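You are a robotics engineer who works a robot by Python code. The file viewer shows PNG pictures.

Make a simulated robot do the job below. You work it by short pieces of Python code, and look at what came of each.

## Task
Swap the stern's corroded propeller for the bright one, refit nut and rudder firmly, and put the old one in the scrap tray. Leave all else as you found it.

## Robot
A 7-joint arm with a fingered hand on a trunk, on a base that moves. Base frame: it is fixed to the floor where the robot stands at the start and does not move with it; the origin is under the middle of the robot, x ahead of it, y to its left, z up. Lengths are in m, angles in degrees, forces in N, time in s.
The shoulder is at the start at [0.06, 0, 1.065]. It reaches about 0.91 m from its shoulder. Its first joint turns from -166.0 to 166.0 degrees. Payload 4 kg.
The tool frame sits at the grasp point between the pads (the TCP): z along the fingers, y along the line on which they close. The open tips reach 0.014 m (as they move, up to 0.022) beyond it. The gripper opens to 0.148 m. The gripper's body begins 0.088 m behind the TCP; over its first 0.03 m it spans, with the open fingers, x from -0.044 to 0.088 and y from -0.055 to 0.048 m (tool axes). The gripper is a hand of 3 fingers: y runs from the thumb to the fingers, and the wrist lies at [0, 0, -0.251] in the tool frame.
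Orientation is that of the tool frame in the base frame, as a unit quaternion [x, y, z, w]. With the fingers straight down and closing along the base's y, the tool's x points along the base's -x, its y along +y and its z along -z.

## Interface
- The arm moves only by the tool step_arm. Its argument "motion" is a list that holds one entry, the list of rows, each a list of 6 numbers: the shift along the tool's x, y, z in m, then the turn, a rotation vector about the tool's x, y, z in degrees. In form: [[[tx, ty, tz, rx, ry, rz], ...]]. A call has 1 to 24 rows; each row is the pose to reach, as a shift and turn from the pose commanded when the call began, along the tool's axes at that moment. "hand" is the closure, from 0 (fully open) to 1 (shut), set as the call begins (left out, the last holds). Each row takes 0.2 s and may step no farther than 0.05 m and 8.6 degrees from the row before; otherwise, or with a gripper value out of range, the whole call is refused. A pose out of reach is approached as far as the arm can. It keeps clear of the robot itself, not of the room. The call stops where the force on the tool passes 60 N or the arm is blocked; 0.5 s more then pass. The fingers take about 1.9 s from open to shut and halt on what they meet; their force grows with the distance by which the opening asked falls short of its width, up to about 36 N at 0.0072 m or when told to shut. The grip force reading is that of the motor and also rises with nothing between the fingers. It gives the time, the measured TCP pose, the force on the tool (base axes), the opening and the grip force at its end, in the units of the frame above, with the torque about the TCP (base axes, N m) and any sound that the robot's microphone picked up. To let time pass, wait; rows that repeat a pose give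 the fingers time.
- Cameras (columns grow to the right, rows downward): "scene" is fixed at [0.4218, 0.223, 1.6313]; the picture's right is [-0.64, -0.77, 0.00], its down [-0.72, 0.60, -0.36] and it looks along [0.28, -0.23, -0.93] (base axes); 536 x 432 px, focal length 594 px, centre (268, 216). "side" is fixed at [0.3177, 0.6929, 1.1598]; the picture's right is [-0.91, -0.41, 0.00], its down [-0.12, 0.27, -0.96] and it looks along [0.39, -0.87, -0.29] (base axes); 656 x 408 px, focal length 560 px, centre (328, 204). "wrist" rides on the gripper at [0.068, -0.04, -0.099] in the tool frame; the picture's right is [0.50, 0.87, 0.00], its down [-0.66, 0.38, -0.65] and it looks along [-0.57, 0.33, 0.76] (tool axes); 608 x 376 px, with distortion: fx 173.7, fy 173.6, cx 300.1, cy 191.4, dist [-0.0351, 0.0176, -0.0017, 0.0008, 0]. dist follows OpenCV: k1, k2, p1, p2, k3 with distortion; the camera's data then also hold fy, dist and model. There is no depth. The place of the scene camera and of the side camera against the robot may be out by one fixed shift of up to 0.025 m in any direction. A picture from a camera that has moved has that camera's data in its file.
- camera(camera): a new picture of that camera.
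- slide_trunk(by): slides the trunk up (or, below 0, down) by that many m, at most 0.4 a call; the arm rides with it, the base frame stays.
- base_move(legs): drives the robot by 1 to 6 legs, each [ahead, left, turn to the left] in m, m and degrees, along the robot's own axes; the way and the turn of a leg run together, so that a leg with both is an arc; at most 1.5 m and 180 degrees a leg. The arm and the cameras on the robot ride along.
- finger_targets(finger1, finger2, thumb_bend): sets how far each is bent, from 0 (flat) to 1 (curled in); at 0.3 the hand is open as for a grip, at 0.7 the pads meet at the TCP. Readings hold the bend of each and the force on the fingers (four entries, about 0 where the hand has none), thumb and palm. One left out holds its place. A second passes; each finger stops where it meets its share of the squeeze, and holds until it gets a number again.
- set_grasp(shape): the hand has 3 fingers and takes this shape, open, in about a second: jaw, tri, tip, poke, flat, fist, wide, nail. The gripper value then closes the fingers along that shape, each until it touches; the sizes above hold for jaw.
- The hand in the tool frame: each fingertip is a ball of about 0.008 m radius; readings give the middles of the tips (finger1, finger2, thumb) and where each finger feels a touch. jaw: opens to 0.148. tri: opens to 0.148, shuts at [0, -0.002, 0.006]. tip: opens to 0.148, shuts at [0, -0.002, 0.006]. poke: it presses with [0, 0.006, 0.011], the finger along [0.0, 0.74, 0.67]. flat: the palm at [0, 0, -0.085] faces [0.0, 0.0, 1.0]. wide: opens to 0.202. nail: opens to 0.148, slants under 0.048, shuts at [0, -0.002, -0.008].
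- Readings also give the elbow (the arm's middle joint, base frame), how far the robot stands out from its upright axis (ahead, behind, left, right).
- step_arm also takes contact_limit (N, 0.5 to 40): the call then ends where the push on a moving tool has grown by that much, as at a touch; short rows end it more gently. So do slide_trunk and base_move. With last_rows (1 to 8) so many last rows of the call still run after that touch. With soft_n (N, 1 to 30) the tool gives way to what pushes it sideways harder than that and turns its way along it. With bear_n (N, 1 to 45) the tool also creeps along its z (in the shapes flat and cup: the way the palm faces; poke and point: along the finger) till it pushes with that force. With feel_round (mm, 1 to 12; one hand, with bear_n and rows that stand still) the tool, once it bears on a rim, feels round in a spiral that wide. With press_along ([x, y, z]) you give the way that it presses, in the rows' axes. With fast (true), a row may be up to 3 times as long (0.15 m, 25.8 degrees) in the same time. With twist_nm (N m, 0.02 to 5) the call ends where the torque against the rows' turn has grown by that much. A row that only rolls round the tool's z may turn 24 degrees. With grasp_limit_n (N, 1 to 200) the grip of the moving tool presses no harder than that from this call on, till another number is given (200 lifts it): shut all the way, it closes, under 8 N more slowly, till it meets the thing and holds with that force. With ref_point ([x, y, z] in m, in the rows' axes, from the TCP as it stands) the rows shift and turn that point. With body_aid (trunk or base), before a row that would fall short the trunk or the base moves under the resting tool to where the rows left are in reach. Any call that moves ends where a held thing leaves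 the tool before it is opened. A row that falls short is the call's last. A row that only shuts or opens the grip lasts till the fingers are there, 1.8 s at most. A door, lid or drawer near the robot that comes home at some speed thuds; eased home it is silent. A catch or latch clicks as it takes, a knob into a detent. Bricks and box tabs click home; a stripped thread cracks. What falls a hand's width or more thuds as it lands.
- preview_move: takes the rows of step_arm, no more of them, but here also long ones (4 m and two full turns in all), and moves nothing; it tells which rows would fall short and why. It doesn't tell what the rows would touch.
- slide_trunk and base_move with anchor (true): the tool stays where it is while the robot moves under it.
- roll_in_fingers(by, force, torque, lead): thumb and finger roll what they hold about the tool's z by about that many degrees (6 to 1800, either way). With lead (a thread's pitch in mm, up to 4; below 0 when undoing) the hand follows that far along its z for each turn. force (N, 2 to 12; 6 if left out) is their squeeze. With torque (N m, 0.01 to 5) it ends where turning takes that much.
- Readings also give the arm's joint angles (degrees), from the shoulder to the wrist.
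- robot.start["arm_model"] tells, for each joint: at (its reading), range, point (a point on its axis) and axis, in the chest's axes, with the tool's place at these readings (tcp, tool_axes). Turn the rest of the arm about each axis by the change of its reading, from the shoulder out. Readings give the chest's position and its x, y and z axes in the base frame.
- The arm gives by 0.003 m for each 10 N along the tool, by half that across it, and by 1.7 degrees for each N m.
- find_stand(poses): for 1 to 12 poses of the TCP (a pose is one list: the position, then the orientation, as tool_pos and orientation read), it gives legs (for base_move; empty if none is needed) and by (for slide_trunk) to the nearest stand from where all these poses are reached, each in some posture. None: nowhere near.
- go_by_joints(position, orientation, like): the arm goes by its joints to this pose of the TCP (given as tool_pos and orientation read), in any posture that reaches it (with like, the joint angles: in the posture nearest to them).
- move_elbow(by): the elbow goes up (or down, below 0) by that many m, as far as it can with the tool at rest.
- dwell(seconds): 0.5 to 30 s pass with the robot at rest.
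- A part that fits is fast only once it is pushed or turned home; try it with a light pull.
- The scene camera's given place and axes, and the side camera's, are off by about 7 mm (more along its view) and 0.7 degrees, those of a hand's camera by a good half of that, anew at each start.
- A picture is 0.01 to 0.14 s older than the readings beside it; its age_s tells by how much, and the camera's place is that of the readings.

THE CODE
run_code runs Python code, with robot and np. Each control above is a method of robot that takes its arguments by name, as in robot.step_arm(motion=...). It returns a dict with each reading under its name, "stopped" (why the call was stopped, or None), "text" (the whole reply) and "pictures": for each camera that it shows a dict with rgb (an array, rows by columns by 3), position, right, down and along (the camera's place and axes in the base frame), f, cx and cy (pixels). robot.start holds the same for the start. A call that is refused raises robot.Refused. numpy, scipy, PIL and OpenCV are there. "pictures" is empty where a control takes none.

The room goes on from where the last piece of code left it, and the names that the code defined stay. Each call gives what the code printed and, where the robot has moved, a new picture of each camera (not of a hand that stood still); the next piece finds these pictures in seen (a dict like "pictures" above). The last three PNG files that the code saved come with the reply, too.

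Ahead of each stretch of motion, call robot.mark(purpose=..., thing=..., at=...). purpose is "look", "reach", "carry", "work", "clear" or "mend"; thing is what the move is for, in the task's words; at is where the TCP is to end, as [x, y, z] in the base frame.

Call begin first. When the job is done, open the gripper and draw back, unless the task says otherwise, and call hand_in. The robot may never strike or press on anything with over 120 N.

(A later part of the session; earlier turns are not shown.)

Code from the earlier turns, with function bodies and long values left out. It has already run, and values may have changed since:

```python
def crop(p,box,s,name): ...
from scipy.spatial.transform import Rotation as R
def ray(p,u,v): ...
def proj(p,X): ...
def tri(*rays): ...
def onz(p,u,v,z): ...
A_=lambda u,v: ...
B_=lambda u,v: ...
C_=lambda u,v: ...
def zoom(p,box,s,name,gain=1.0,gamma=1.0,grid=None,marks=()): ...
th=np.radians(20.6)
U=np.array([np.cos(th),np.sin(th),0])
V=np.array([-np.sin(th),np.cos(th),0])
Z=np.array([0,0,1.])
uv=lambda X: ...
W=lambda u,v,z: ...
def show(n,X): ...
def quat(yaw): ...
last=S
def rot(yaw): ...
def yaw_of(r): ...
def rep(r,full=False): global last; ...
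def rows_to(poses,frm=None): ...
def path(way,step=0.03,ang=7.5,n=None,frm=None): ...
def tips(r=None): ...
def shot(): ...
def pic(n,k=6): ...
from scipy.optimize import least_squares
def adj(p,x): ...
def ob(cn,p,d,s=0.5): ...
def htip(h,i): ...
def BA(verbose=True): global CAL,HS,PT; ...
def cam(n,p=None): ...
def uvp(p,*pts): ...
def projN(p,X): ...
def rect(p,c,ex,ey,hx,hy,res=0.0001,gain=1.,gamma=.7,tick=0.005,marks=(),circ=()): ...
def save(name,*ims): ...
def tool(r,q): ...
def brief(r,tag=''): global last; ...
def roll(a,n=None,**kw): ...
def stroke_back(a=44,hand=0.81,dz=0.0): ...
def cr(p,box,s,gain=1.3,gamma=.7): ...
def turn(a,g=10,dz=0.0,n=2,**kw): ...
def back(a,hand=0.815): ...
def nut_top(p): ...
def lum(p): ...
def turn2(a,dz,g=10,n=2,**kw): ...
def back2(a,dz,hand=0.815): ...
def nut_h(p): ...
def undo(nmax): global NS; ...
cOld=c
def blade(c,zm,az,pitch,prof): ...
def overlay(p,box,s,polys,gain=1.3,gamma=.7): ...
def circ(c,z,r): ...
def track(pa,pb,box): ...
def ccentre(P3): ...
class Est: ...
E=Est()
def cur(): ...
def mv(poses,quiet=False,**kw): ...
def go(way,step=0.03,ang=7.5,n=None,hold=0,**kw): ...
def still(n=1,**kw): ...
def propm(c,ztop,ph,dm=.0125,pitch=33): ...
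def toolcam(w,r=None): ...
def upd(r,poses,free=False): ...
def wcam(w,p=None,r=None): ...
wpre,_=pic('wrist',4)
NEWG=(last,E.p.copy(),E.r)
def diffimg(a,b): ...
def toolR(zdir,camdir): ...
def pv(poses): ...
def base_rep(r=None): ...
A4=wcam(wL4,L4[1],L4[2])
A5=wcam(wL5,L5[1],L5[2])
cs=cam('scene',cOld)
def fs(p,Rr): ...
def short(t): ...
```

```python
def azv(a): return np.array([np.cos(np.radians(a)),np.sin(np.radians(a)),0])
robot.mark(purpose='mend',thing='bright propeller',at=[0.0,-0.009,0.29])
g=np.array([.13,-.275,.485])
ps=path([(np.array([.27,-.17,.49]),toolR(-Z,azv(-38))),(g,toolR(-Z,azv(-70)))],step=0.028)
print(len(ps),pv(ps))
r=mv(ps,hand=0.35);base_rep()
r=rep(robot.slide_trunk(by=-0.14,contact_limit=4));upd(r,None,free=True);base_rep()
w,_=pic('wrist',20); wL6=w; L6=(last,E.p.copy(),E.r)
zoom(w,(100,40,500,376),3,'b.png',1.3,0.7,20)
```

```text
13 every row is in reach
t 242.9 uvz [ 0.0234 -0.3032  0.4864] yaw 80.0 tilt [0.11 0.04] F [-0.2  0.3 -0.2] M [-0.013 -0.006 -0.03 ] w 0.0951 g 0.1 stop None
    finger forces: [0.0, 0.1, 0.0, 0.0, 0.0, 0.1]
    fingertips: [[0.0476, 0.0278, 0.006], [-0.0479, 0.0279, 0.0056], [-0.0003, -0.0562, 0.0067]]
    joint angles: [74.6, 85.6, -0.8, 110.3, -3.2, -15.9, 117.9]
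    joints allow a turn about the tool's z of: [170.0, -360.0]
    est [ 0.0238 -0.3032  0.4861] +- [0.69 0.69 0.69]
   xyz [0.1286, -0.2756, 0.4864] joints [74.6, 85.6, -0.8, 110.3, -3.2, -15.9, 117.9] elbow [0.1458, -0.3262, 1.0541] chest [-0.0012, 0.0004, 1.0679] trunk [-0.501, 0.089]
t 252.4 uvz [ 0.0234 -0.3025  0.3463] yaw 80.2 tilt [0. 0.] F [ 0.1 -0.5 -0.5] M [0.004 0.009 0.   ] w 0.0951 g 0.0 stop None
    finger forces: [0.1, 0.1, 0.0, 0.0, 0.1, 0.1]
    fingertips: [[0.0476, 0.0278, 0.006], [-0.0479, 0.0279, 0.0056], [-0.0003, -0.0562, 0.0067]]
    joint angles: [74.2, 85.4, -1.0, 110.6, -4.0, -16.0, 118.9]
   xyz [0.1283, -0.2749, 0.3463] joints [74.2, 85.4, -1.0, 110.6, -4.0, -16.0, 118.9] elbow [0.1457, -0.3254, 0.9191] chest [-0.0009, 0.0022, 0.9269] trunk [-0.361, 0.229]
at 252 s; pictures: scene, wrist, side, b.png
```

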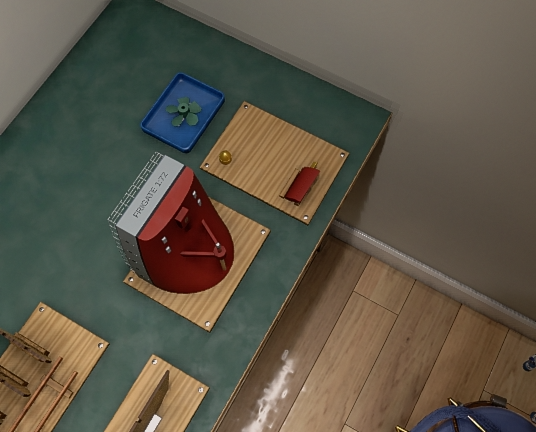

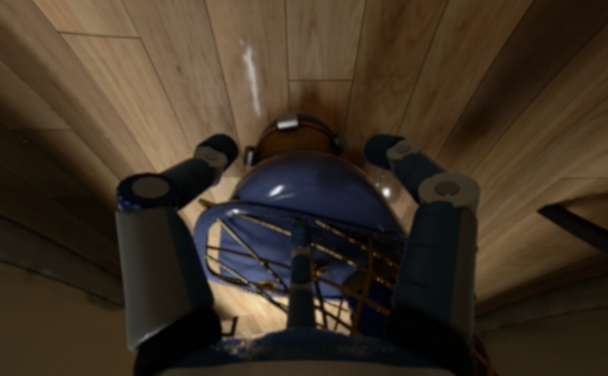

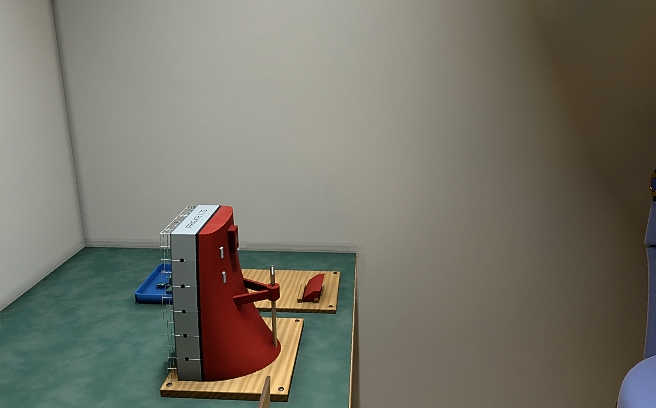

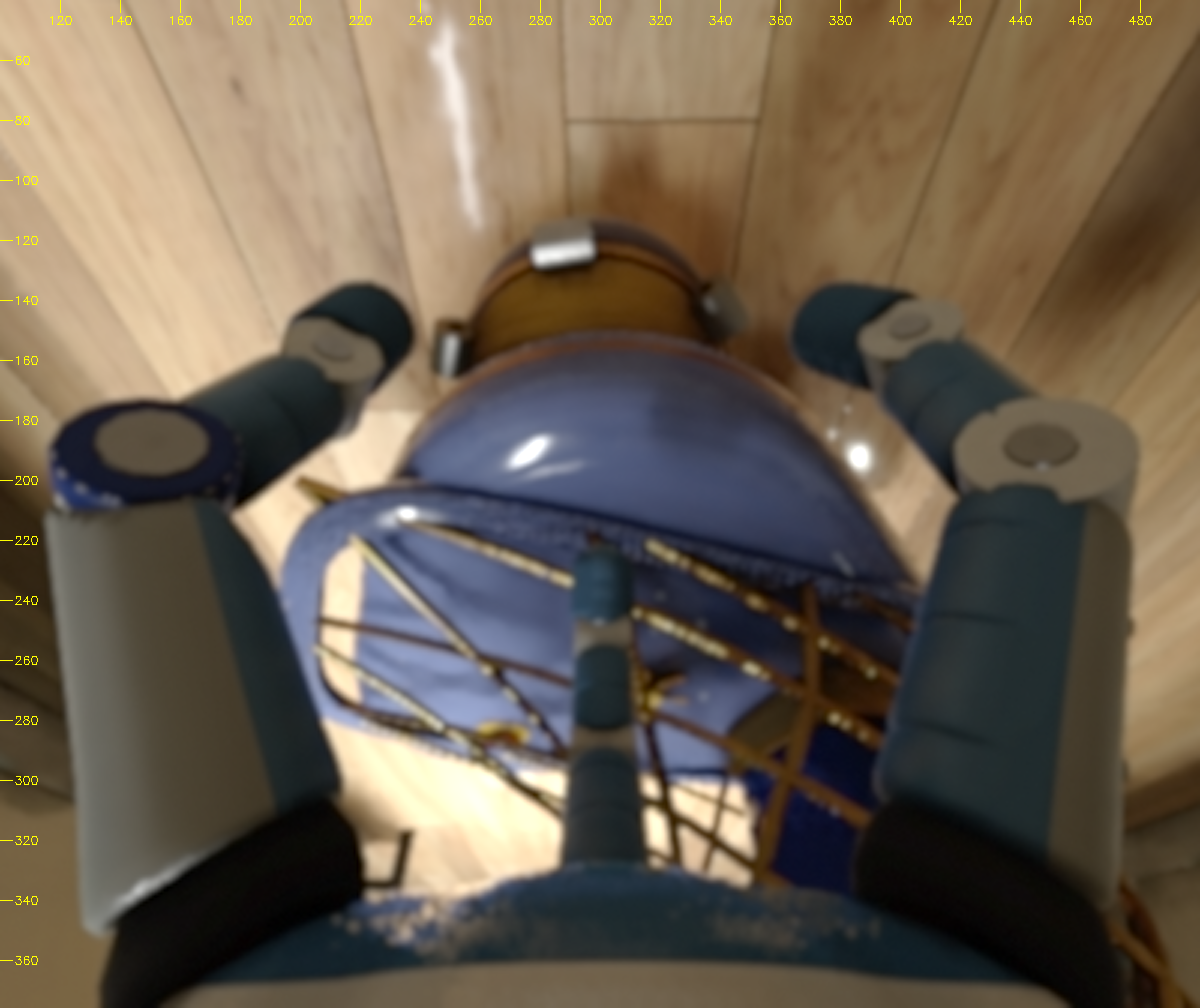

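```python
A6=wcam(wL6,L6[1],L6[2])
print(tri(ray(A4,300.3,187.5),ray(A5,293,222.5),ray(A6,316,271)))
RS=toolR(-Z,azv(-70))
way=[(np.array([.06,-.14,.335]),RS),(np.array([.0,-.009,.325]),RS)]
ps=path(way,step=0.02)
print(len(ps),pv(ps))
print(pv(ps+[(np.array([0,-.009,z]),RS) for z in(.30,.29,.28,.275,.27,.265)]))
```

```text
(array([-0.0048, -0.0097,  0.272 ]), [0.0014, 0.0012, 0.0014])
16 every row is in reach
would fall short: row 20, 21, 22 (row 20: the arm would meet the robot's body; short by 0.005 m and 0.0 degrees; no clear posture reaches the last pose from here; it does with the base 0.212 m ahead and 0.212 to the left; with body_aid the robot looks for a place from which the rows are in reach)
at 252 s; pictures: scene, wrist, side
```

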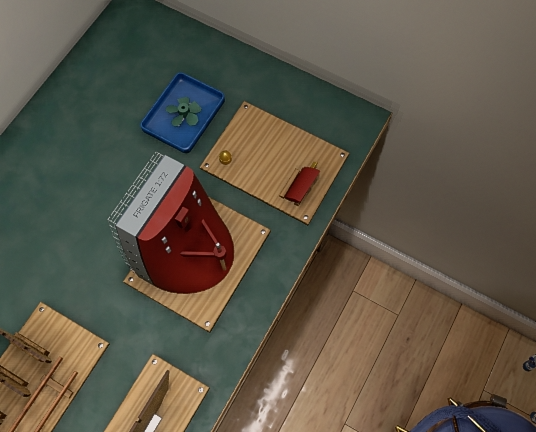

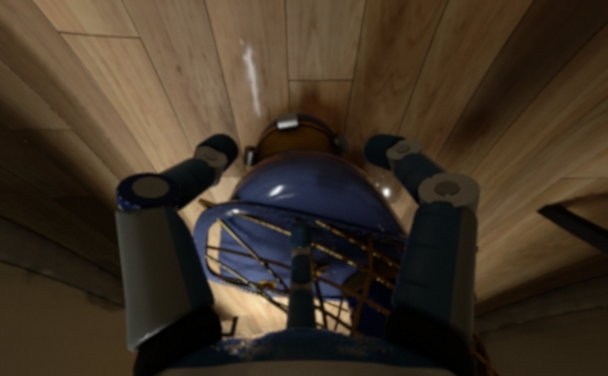

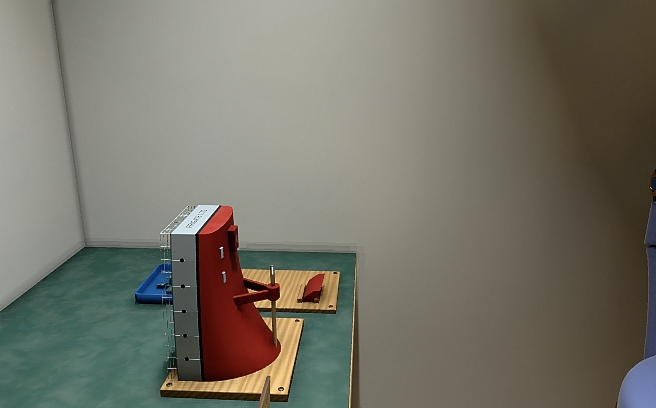

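```python
ps=path([(np.array([.06,-.14,.335]),RS),(np.array([-.003,-.010,.325]),RS)],step=0.02)
r=mv(ps,contact_limit=3);base_rep()
w,_=pic('wrist',20); wL7=w; L7=(last,E.p.copy(),E.r)
zoom(w,(220,90,380,230),7,'b.png',2,0.7,10)
```

```text
t 264.9 uvz [-0.006  -0.0089  0.3243] yaw 79.5 tilt [ 0.15 -0.07] F [-0.6  0.   0.3] M [0.001 0.032 0.01 ] w 0.0951 g 0.1 stop None
    finger forces: [0.0, 0.0, 0.1, 0.0, 0.0, 0.0]
    fingertips: [[0.0476, 0.0278, 0.006], [-0.0479, 0.0279, 0.0056], [-0.0003, -0.0562, 0.0067]]
    joint angles: [84.3, 117.7, -11.3, 127.8, -11.0, -66.4, 115.4]
    joints allow a turn about the tool's z of: [60.0, -290.0]
    est [-0.0061 -0.0088  0.3245] +- [0.7 0.7 0.7]
   xyz [-0.0025, -0.0105, 0.3243] joints [84.3, 117.7, -11.3, 127.8, -11.0, -66.4, 115.4] elbow [0.076, -0.2801, 0.7348] chest [-0.001, 0.0007, 0.9254] trunk [-0.361, 0.229]
at 265 s; pictures: scene, wrist, side, b.png
```

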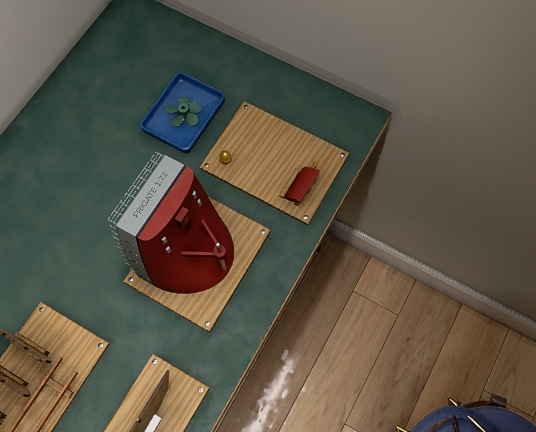

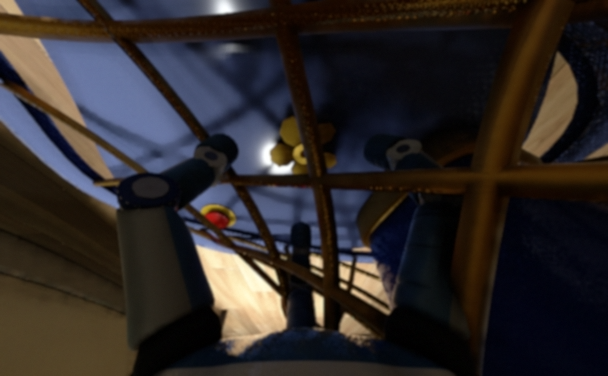

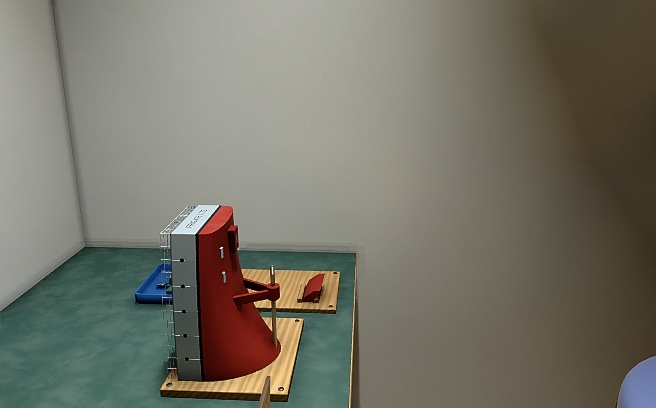

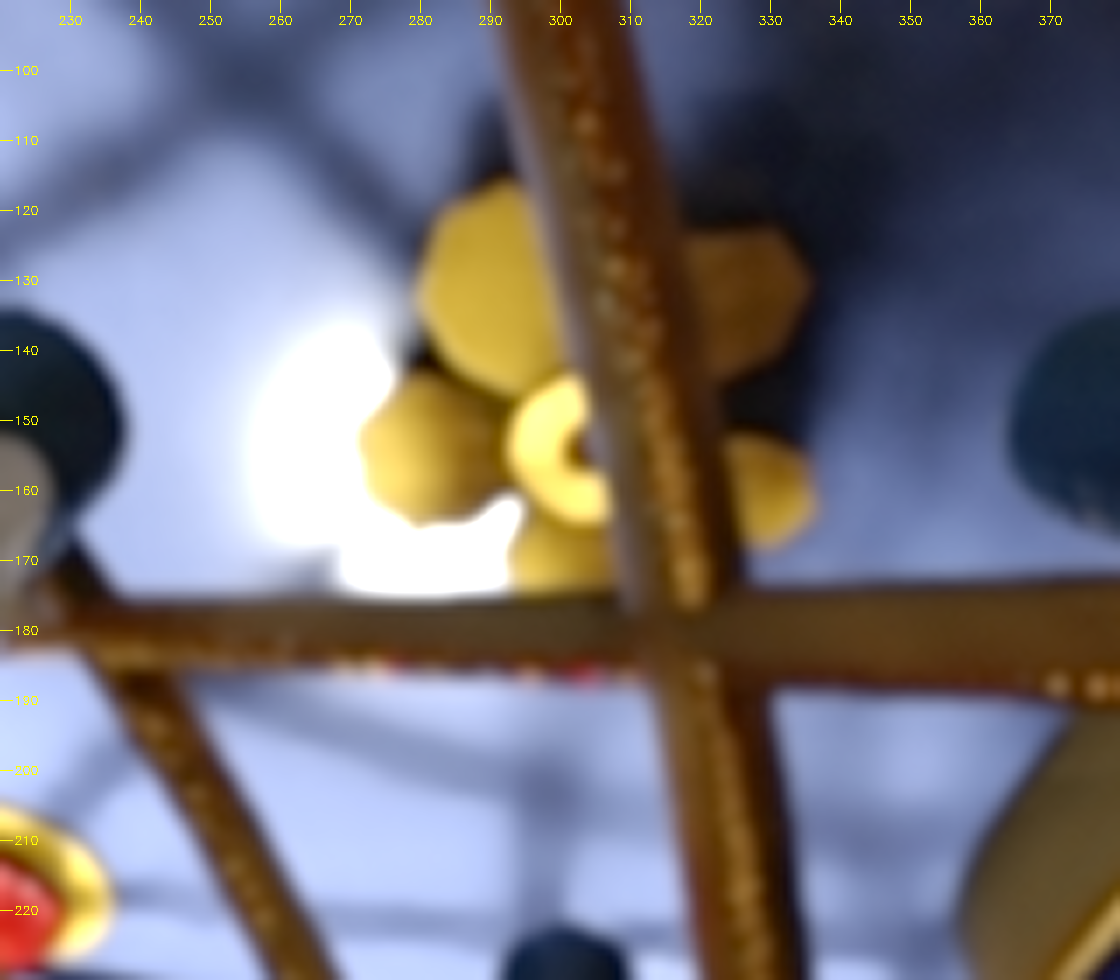

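```python
A7=wcam(wL7,L7[1],L7[2])
# blade outline from the clear views on the parts board
pre=wcam(wpre,NEWG[1],NEWG[2])
hc=onz(pre,299.3,184,.7478);print(uv(hc))
prof=[(.008,.0045),(.014,.009),(.0225,.0115),(.031,.008),(.0345,.0)]
save('a.png',overlay(pre,(255,125,345,225),8,propm(uv(hc)[:2],.7478,6,pitch=28),1.3))
ims_=[]
for dm,zt in((.0125,.279),(.0065,.279)):
    hc=onz(A7,303.8,154.2,zt);print(hc)
    ims_.append(overlay(A7,(260,105,350,190),8,propm(uv(hc)[:2],zt,-4+0,dm=dm,pitch=28),2))
save('b.png',*ims_)
save('c.png',rect(A7,np.array([*hc[:2],.268]),-V,U,.045,.045,res=.00012,gain=2,circ=[(0,0,.0345)]))
```

```text
[ 0.7193 -0.3343  0.7478]
[-0.0036 -0.0142  0.279 ]
[-0.0036 -0.0142  0.279 ]
at 265 s; pictures: a.png, b.png, c.png
```

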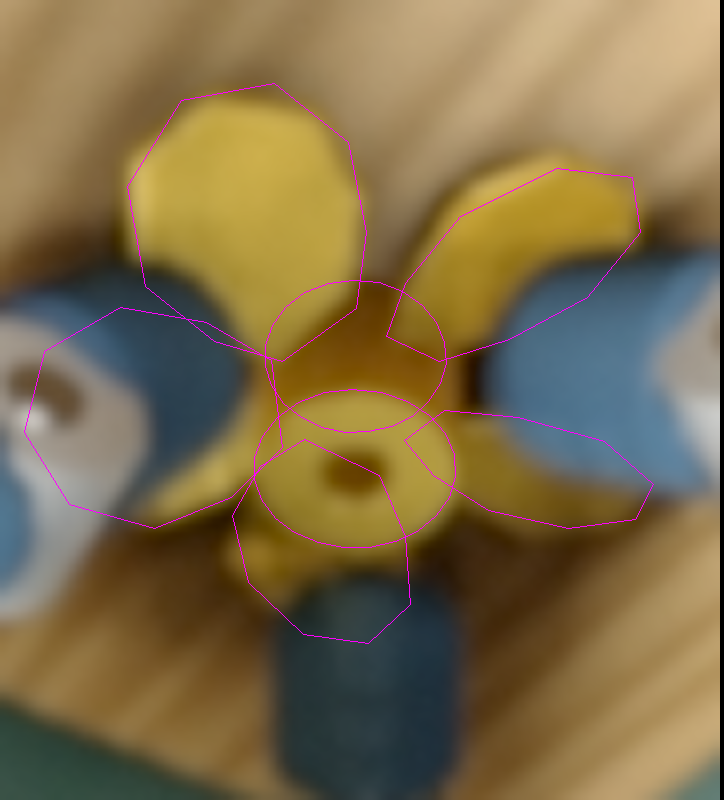

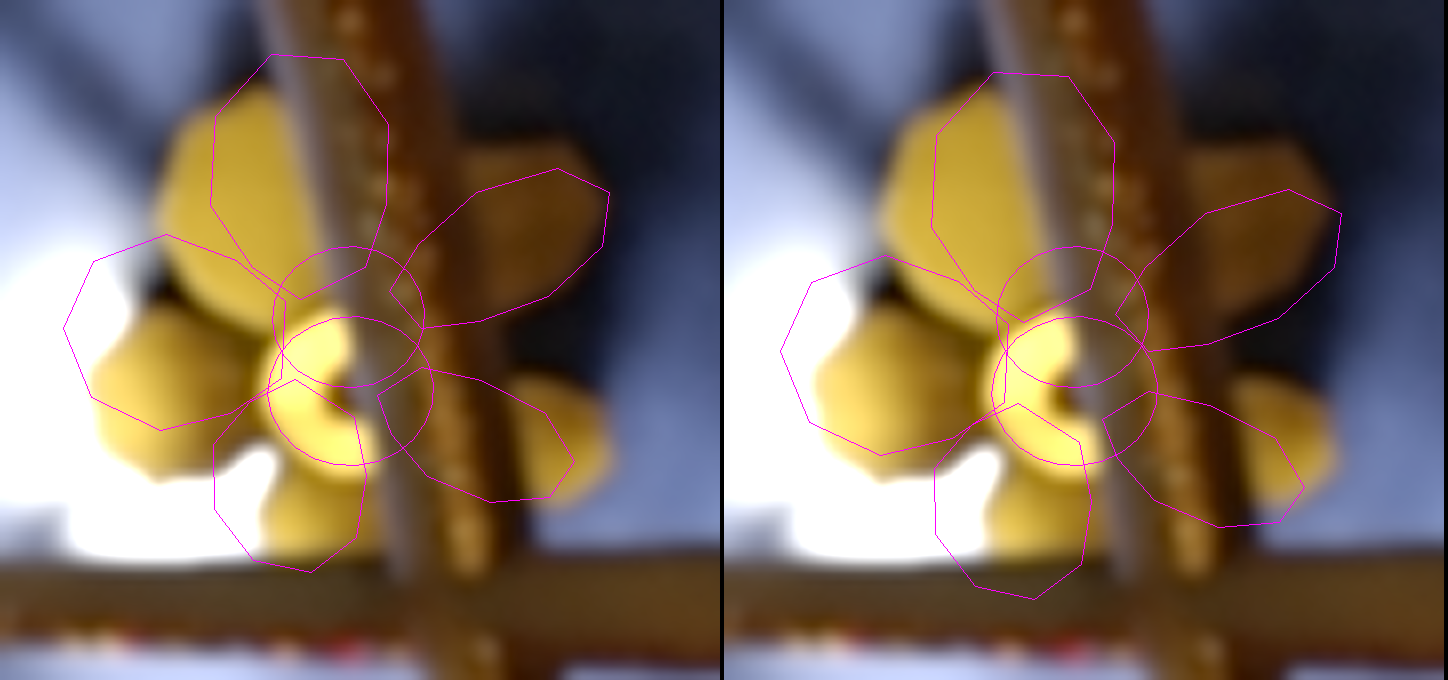

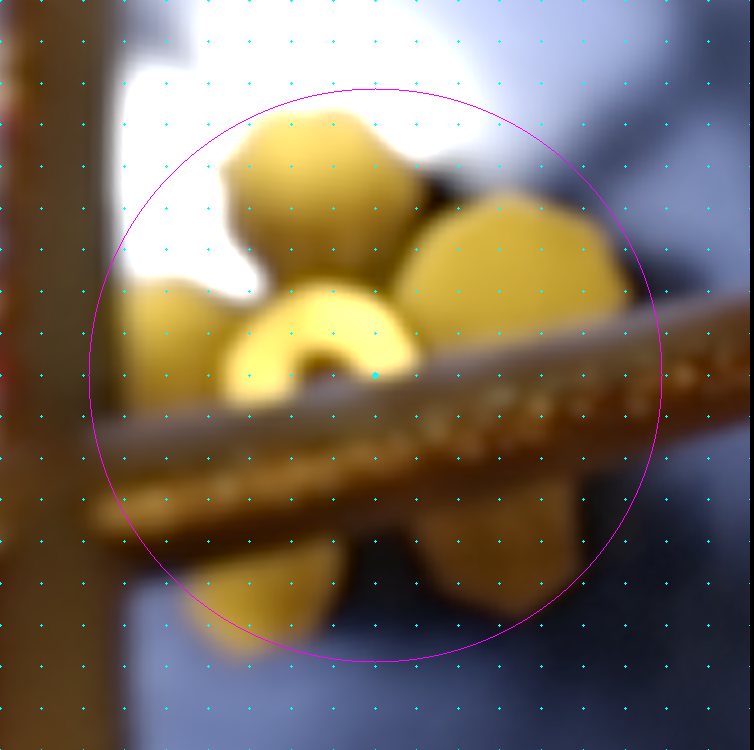

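```python
robot.mark(purpose='look',thing='bright propeller',at=[-.003,-.012,.322])
RS2=toolR(-Z,azv(-44))
ps=path([(np.array([-.003,-.012,.322]),RS2)],step=0.02)
print(len(ps),pv(ps))
r=mv(ps);base_rep()
w,_=pic('wrist',24); wL8=w; L8=(last,E.p.copy(),E.r)
zoom(w,(250,95,360,205),10,'b.png',1.8,0.7,10)
```

```text
5 every row is in reach
t 266.2 uvz [-0.0064 -0.0108  0.3219] yaw 105.9 tilt [0.1  0.06] F [ 0.6  0.5 -0.1] M [ 0.009 -0.004 -0.02 ] w 0.0951 g 0.0 stop None
    finger forces: [0.0, 0.1, 0.0, 0.0, 0.0, 0.0]
    fingertips: [[0.0476, 0.0278, 0.006], [-0.0479, 0.0279, 0.0056], [-0.0003, -0.0562, 0.0067]]
    joint angles: [82.7, 117.9, -11.4, 127.2, -11.1, -66.0, 90.8]
    joints allow a turn about the tool's z of: [70.0, -260.0]
    est [-0.0068 -0.0105  0.322 ] +- [0.54 0.54 0.54]
   xyz [-0.0022, -0.0124, 0.3219] joints [82.7, 117.9, -11.4, 127.2, -11.1, -66.0, 90.8] elbow [0.0869, -0.2798, 0.7375] chest [-0.0011, 0.0007, 0.9254] trunk [-0.361, 0.229]
at 266 s; pictures: scene, wrist, side, b.png
```

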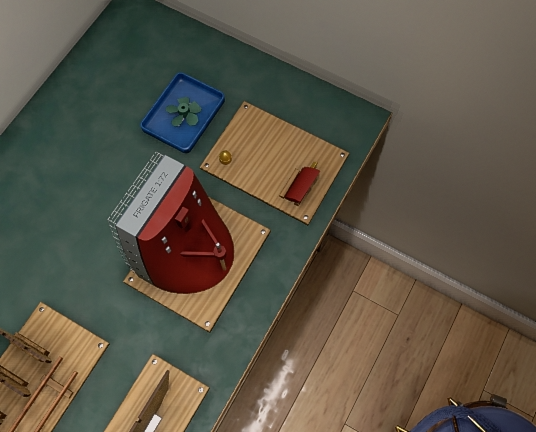

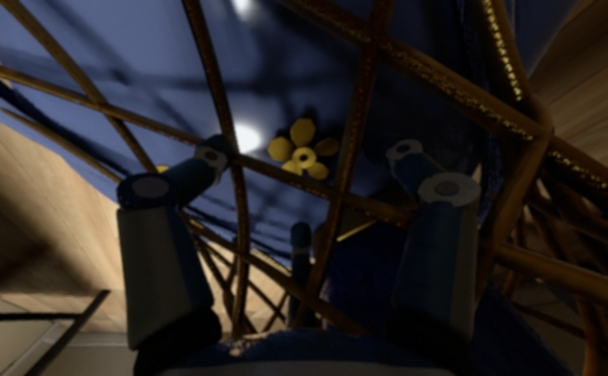

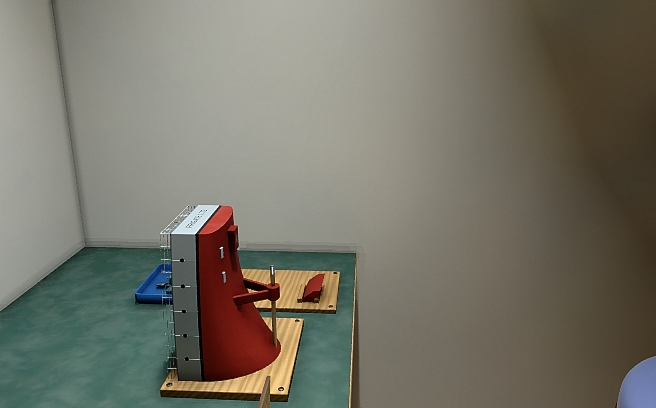

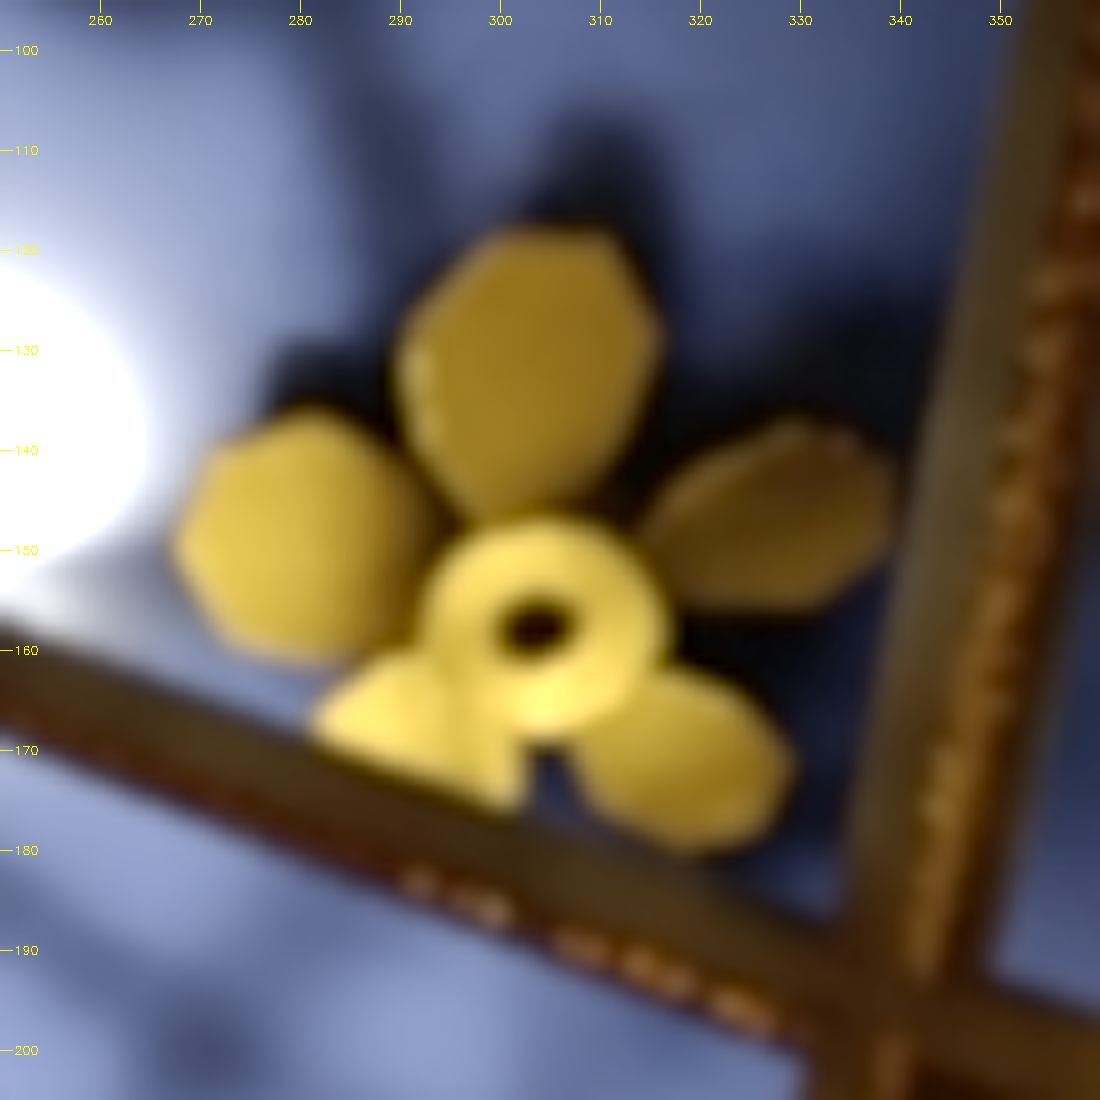

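```python
A8=wcam(wL8,L8[1],L8[2])
print(tri(ray(A7,304,154.3),ray(A8,304.0,157.9)))
# silhouette fit of a parametric propeller
def prop_polys(x,shape,up=1):
    """x: centre of the blade plane (3), tilt (2), phase; shape: r0,w0,r1,w1,r2,w2,r3,w3,r4,pitch,base offset,base radius"""
    r0,w0,r1,w1,r2,w2,r3,w3,r4,pt,hb,rb=shape
    Rm=R.from_rotvec([x[3],x[4],0])*R.from_euler('z',x[5]+th)
    pr=[(r0,w0),(r1,w1),(r2,w2),(r3,w3),(r4,0)]; pr=pr+[(a,-b) for a,b in pr[-2::-1]]
    out=[]
    for k in range(5):
        L=np.array([[a,b*np.cos(pt),b*np.sin(pt)] for a,b in pr])
        out.append(x[:3]+Rm.apply(R.from_euler('z',72*k,degrees=True).apply(L)))
    t=np.linspace(0,2*np.pi,25)[:-1]
    out.append(x[:3]+Rm.apply(np.stack([rb*np.cos(t),rb*np.sin(t),0*t-up*hb],1)))
    out.append(x[:3]+Rm.apply(np.stack([.0095*np.cos(t),.0095*np.sin(t),0*t+up*(.019-hb)],1)))
    return out
def pdist(q,poly):
    a=poly;b=np.roll(poly,-1,0);d=b-a;t=np.clip(((q-a)*d).sum(1)/(d*d).sum(1),0,1)
    return np.linalg.norm(a+d*t[:,None]-q,axis=1).min()
E8={'top':[(297,146),(292,140),(289.4,131.5),(293.5,124),(300,117.9),(305,117.7),(310.5,118.3),(316.3,129),(313,139),(309,145)],
'left':[(292,144),(287,138),(281.5,135.7),(271.8,140),(267.2,149),(272.5,158.7),(282,162),(287,161)],
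'right':[(316,145),(322,140),(329.5,137),(335.5,138.8),(339,143),(339,149),(331,156),(320,156.2)],
'lr':[(318,161.8),(325,164.5),(329.5,171.5),(326,178),(319.5,180.3),(311,177.5),(307.5,171)],
'll':[(290,160.3),(284,164),(281,167.3),(302.5,171),(302.5,175)]}
F8=[(304.5,146.6),(292.3,157.5),(317,158),(304.5,169.2),(296,150),(313.5,150)]
E7={'top':[(295,145),(284,141),(279.7,131),(283.3,120),(292,115.5)],'right':[(322,122.5),(330,122.5),(335.7,131),(330,140.5)],'left':[(280,143),(273,148),(271.5,154),(273.5,160),(280,165),(288,164)],'lr':[(327,151.7),(334,154.5),(336.8,160.5),(334,166.5),(329,168.5)],'ll':[(293,168),(293,173)]}
F7=[(292.6,154),(302,143.3),(303,165),(295.5,147),(296,161.5)]
def resid(z):
    x=z[:6];sh=z[6:]; P_=prop_polys(x,sh,-1); res=[]
    for A,Ed,Fd in((A8,E8,F8),(A7,E7,F7)):
        Q=[np.stack(projN(A,p),1) for p in P_]
        for k,pts in Ed.items():
            m=np.mean(pts,0); j=int(np.argmin([np.linalg.norm(q.mean(0)-m) for q in Q[:5]]))
            res+=[pdist(np.array(p),Q[j]) for p in pts]
        res+=[pdist(np.array(p),Q[5]) for p in Fd]
    res+=list((sh-sh0)/[.001,.002,.002,.002,.002,.002,.001,.002,.0004,.08,.001,.001])
    return np.array(res)
sh0=np.array([.009,.005,.015,.0095,.0225,.0115,.030,.008,.0335,np.radians(28),.0065,.011])
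best=None
for ph in np.radians(np.arange(0,72,12)):
    so=least_squares(resid,np.r_[-.003,-.012,.272,0,0,ph,sh0],x_scale=np.r_[[.001]*3,[.03]*3,[.001]*9,.03,.001,.001],max_nfev=60)
    if best is None or so.cost<best.cost: best=so
print(best.cost,best.x[:3],np.degrees(best.x[3:6]),best.x[6:])
XD=best.x[:6];SHP=best.x[6:]
save('b.png',overlay(A8,(255,105,350,190),8,prop_polys(XD,SHP,-1),1.8),overlay(A7,(260,105,350,190),8,prop_polys(XD,SHP,-1),1.8))
```

```text
(array([-0.0036, -0.0145,  0.2793]), [0.0001, 0.0001])
16.706900989882914 [-0.0045 -0.0144  0.2729] [ 2.0824  4.7688 11.1115] [0.0091 0.0046 0.0156 0.0098 0.0239 0.0123 0.0316 0.0075 0.0339 0.3808 0.0067 0.011 ]
at 266 s; pictures: b.png
```

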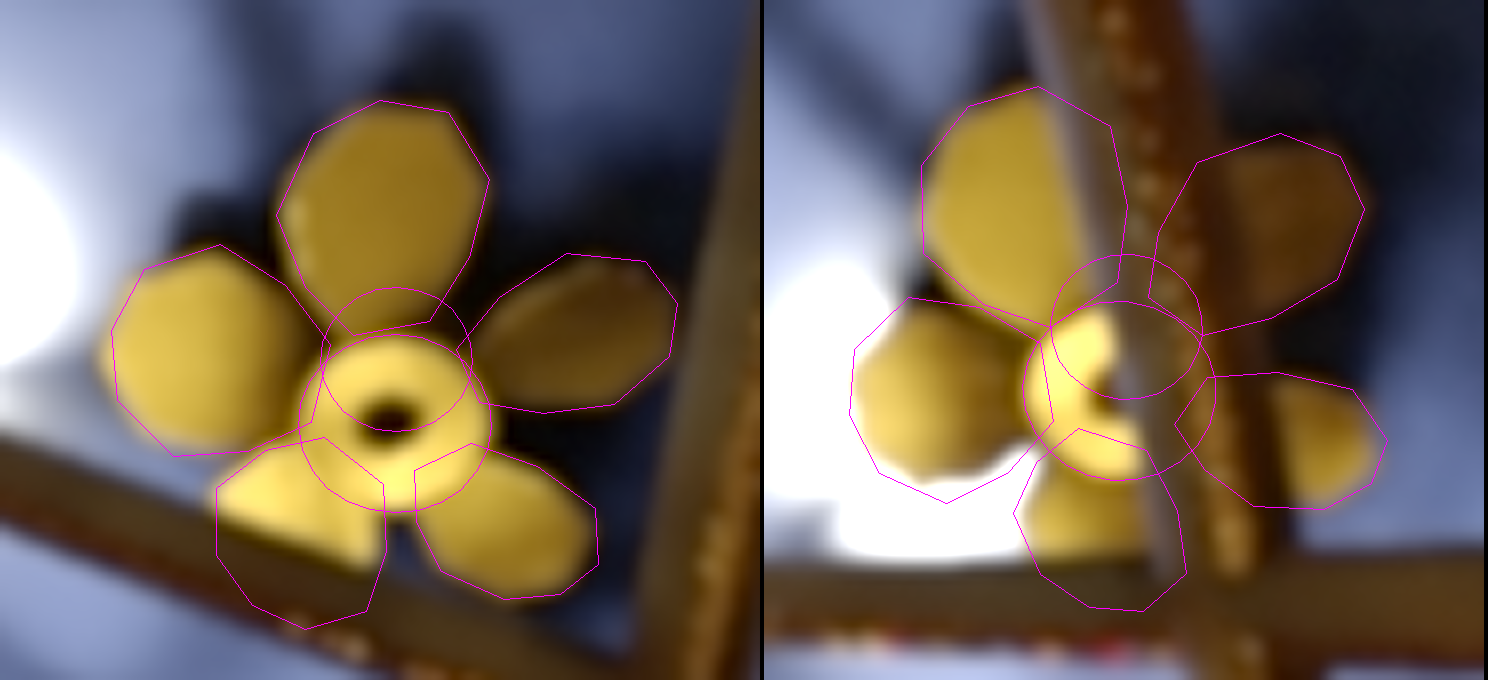

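```python
import inspect
print(XD, SHP)
print({k:(v if k not in('pictures','text') else '...') for k,v in last.items()})
w,wl=pic('wrist',4)
from PIL import Image
Image.fromarray(np.clip(w['rgb'],0,255).astype(np.uint8)).resize((1216,752),Image.LANCZOS).save('w.png')
```

```text
[-0.0045 -0.0144  0.2729  0.0363  0.0832  0.1939] [0.0091 0.0046 0.0156 0.0098 0.0239 0.0123 0.0316 0.0075 0.0339 0.3808 0.0067 0.011 ]
{'stopped': None, 'text': '...', 'time_s': 266.2, 'tool_pos': [-0.0022, -0.0124, 0.3219], 'orientation': [0.798, -0.602, 0.0, -0.001], 'ft_force': [0.4, 0.7, -0.1], 'moment': [0.01, 0.0, -0.02], 'gripper_width': 0.0951, 'grip_force': 0.0, 'shape': 'tip', 'bend': [0.44, 0.44, 0.45], 'finger forces': [0.0, 0.1, 0.0, 0.0, 0.0, 0.0], 'fingertips': [[0.0476, 0.0278, 0.006], [-0.0479, 0.0279, 0.0056], [-0.0003, -0.0562, 0.0067]], 'joint angles': [82.7, 117.9, -11.4, 127.2, -11.1, -66.0, 90.8], 'elbow': [0.0869, -0.2798, 0.7375], "joints allow a turn about the tool's z of": [70.0, -260.0], 'trunk travel left (down, up)': [-0.361, 0.229], 'robot x, y, heading': [0.001, -0.0022, -0.3], 'stands out': [0.261, 0.286, 0.331, 0.353], 'chest position': [-0.0011, 0.0007, 0.9254], 'chest axes': [[1.0, -0.0093, 0.0002], [0.0093, 1.0, 0.0001], [-0.0002, -0.0001, 1.0]], 'pictures': '...'}
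at 266 s; pictures: w.png
```

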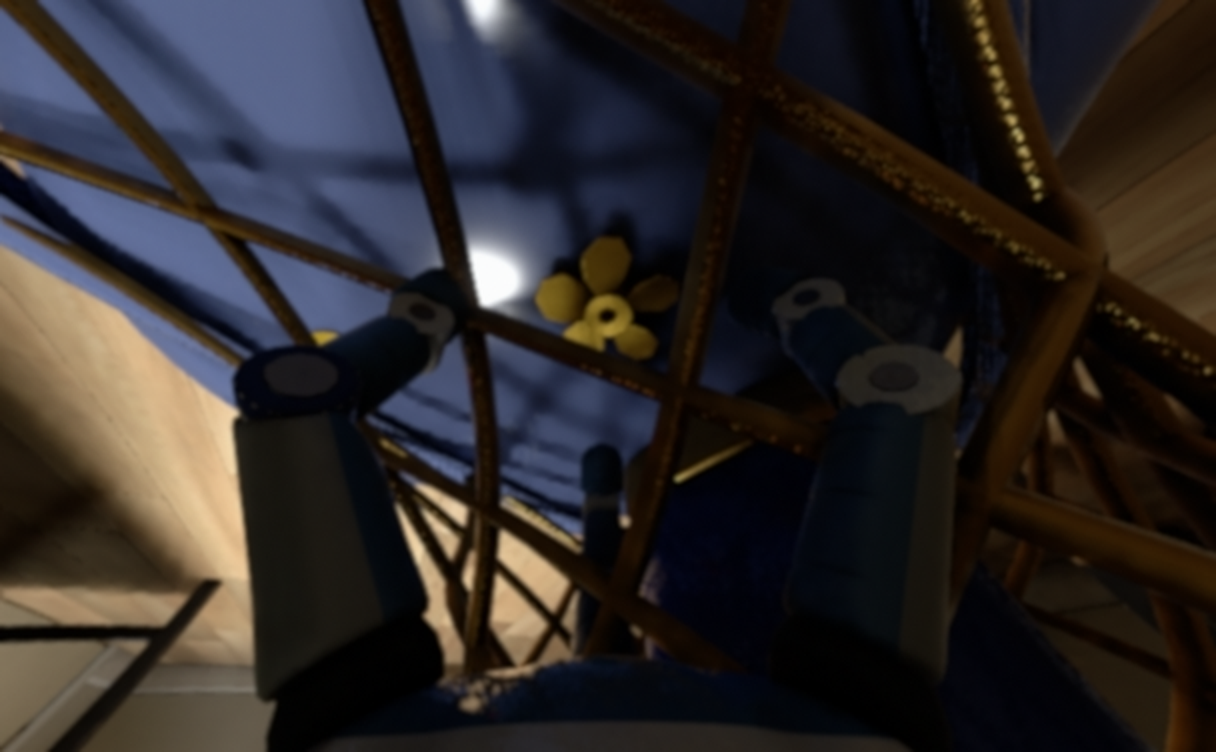

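```python
print(E.p, E.r.as_quat() if hasattr(E.r,'as_quat') else E.r)
```

```text
[-0.0026 -0.0122  0.322 ] [-0.7985  0.602  -0.      0.0003]
at 266 s; pictures: none, as the robot has not moved
```

```python
wc=wcam(w)
polys=prop_polys(XD,SHP,-1)
im=overlay(wc,(250,100,360,200),9,polys,gain=1.6)
save('a.png',im)
tips=np.array(last['fingertips'])
for t in tips:
    d=E.r.apply(t); print('finger az base',np.degrees(np.arctan2(d[1],d[0])).round(1))
print('blade az',(np.degrees(XD[5]+th)+72*np.arange(5))%360)
print(np.degrees(XD[3:5]))
```

```text
finger az base -104.3
finger az base 136.2
finger az base 16.3
blade az [ 31.7115 103.7115 175.7115 247.7115 319.7115]
[2.0824 4.7688]
at 266 s; pictures: a.png
```

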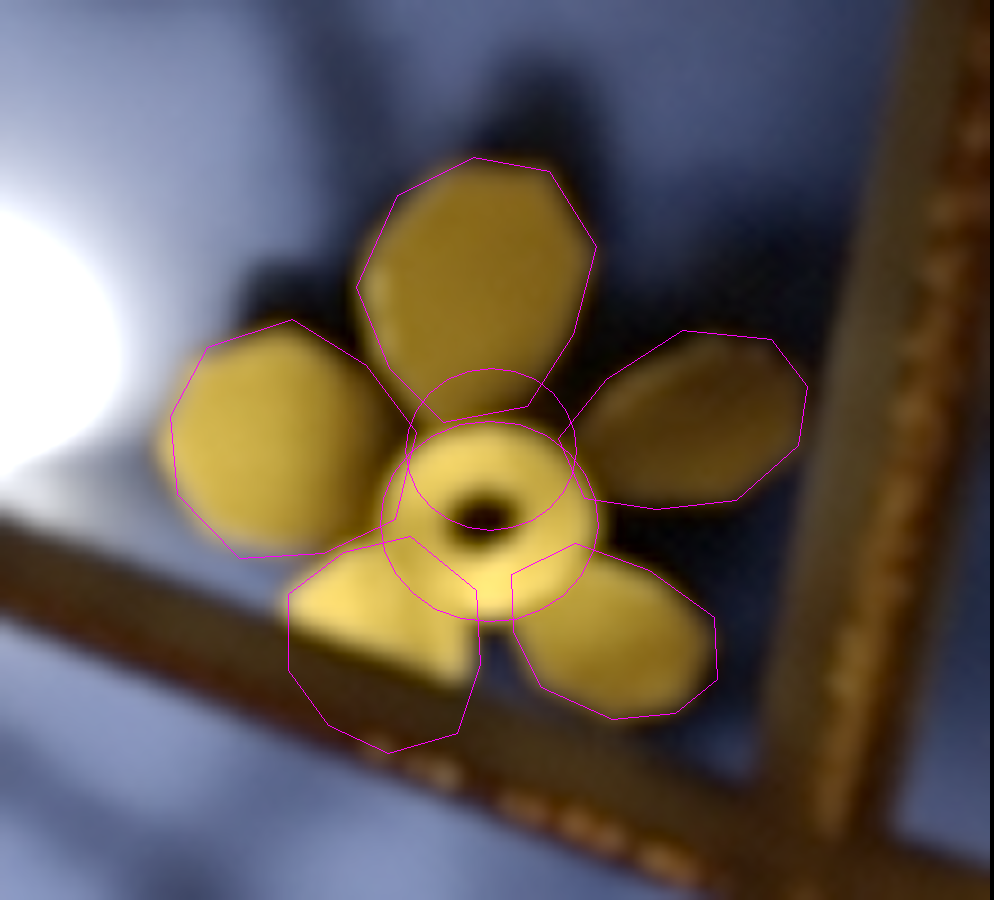

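```python
c=XD[:3]
def zlim(xy,Rt,z0=0.30):
    lo,hi=0.262,z0
    if 'short' in pv([(np.r_[xy,z0],Rt)]) and 'no row' not in pv([(np.r_[xy,z0],Rt)]).lower(): pass
    res=[]
    for z in [0.29,0.284,0.281,0.279,0.277,0.275,0.272]:
        t=pv([(np.r_[xy,z0],Rt),(np.r_[xy,z],Rt)])
        res.append((z,t[:150]))
    return res
for cd in(-28.6,-44,-64.6):
    Rt=toolR(-Z,azv(cd))
    ta=np.radians(cd+60.3)
    xy=c[:2]+0.0076*np.array([np.cos(ta),np.sin(ta)])
    print(cd,xy)
    for z,t in zlim(xy,Rt): print('   ',z,t)
```

```text
-28.6 [ 0.002  -0.0104]
    0.29 every row is in reach
    0.284 every row is in reach
    0.281 every row is in reach
    0.279 every row is in reach
    0.277 every row is in reach
    0.275 would fall short: row 2 (row 2: the arm would meet the robot's body; short by 0.005 m and 0.0 degrees; no clear posture reaches the last pose from her
    0.272 would fall short: row 2 (row 2: the arm would meet the robot's body; short by 0.008 m and 0.0 degrees; no clear posture reaches the last pose from her
-44 [ 0.0028 -0.0122]
    0.29 every row is in reach
    0.284 every row is in reach
    0.281 every row is in reach
    0.279 every row is in reach
    0.277 every row is in reach
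    0.275 would fall short: row 2 (row 2: the arm would meet the robot's body; short by 0.005 m and 0.0 degrees; no clear posture reaches the last pose from her
    0.272 would fall short: row 2 (row 2: the arm would meet the robot's body; short by 0.008 m and 0.0 degrees; no clear posture reaches the last pose from her
-64.6 [ 0.0031 -0.0149]
    0.29 every row is in reach
    0.284 every row is in reach
    0.281 every row is in reach
    0.279 every row is in reach
    0.277 every row is in reach
    0.275 would fall short: row 2 (row 2: the arm would meet the robot's body; short by 0.005 m and 0.0 degrees; no clear posture reaches the last pose from her
    0.272 would fall short: row 2 (row 2: the arm would meet the robot's body; short by 0.008 m and 0.0 degrees; no clear posture reaches the last pose from her
at 266 s; pictures: scene, wrist, side
```

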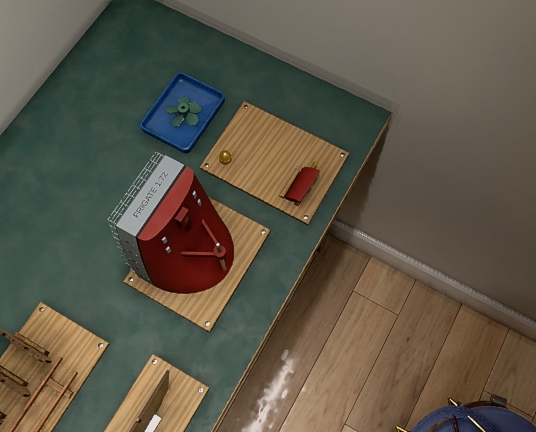

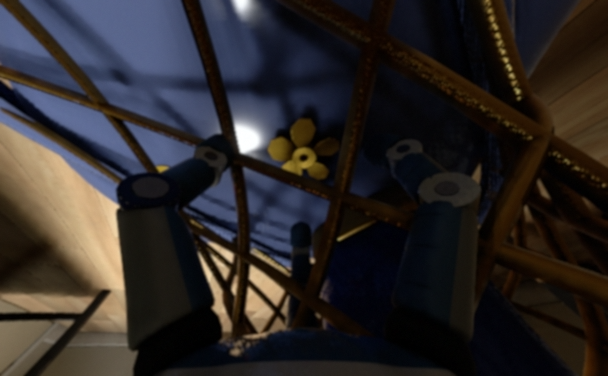

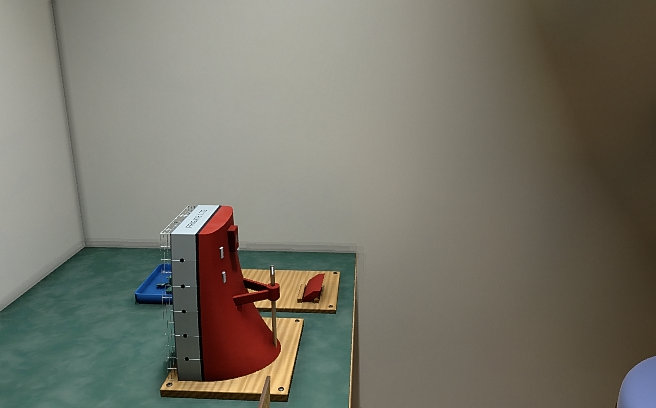

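```python
RS3=toolR(-Z,azv(-28.6))
PG=np.array([0.0015,-0.0108,0.2808])
robot.mark(purpose='reach',thing='bright propeller',at=[float(x) for x in PG])
print(pv(path([(PG,RS3)],step=0.012)))
r=go([(PG,RS3)],step=0.012,contact_limit=3)
wD,_=pic('wrist',6)
wc=wcam(wD)
im=overlay(wc,(220,100,390,250),6,prop_polys(XD,SHP,-1),gain=1.6)
save('a.png',im)
```

```text
every row is in reach
t 268.2 uvz [-0.002  -0.0106  0.2812] yaw 121.3 tilt [-0.31  0.19] F [0.2 0.2 0.8] M [ 0.022  0.002 -0.03 ] w 0.0951 g 0.0 stop None
    finger forces: [0.0, 0.0, 0.0, 0.0, 0.0, 0.0]
    fingertips: [[0.0476, 0.0278, 0.006], [-0.0479, 0.0279, 0.0056], [-0.0003, -0.0562, 0.0067]]
    joint angles: [110.3, 118.0, -8.4, 118.9, -8.5, -57.6, 46.5]
    joints allow a turn about the tool's z of: [50.0, -220.0]
    est [-0.0022 -0.0106  0.281 ] +- [0.57 0.57 0.57]
at 268 s; pictures: scene, wrist, side, a.png
```

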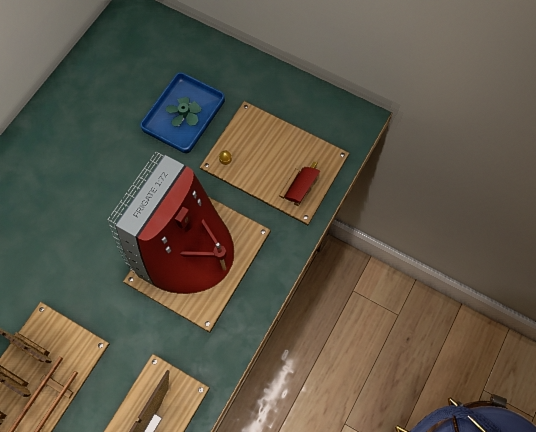

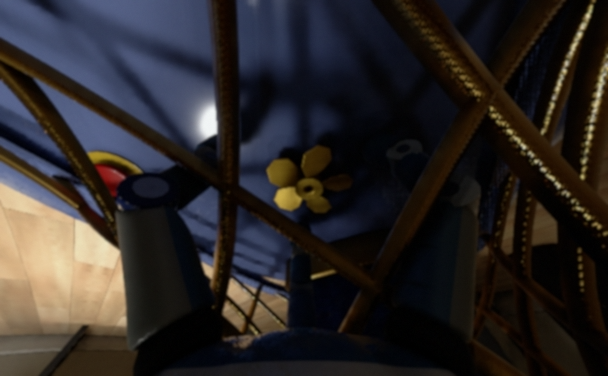

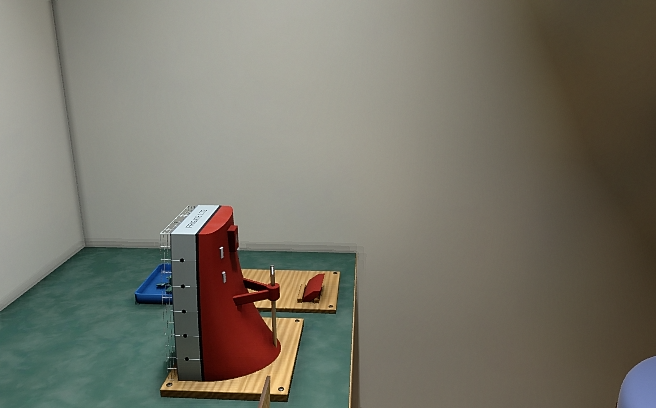

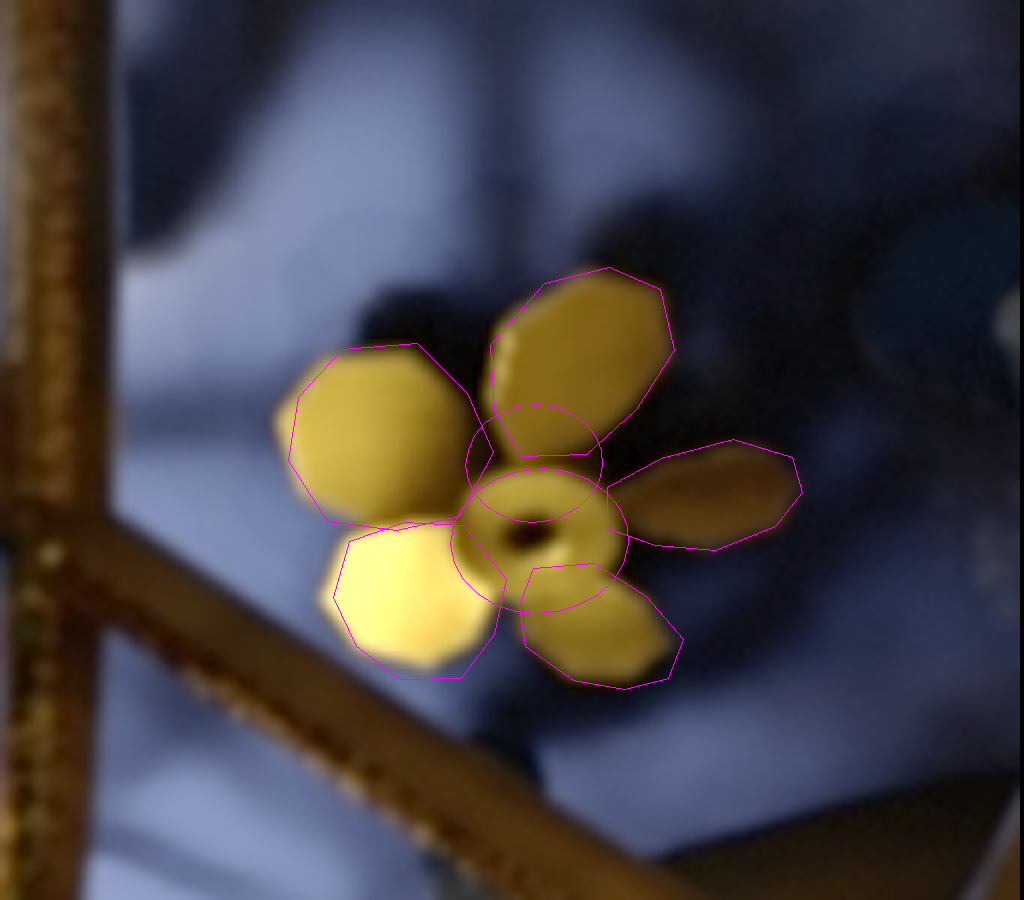

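```python
from scipy.optimize import least_squares
PD,RD=cur()
wcD=wcam(wD); wcC=wcam(w,np.array([-0.0026,-0.0122,0.322]),R.from_quat([-0.7985,0.602,0,0.0003]))
def yel(p):
    a=p['rgb'].astype(float); 
    return (a[...,0]+a[...,1])/2-a[...,2]
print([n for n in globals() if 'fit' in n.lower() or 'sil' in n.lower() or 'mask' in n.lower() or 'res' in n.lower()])
save('a.png',cr(wD,(255,135,365,225),9,2.0,0.6))
save('b.png',cr(w,(255,105,365,195),9,2.0,0.6))
print('estop', onz(wcD,110,178,0.275), onz(wcC,162,170,0.275))
```

```text
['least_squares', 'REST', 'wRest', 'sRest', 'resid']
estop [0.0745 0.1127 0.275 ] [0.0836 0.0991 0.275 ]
at 268 s; pictures: a.png, b.png
```

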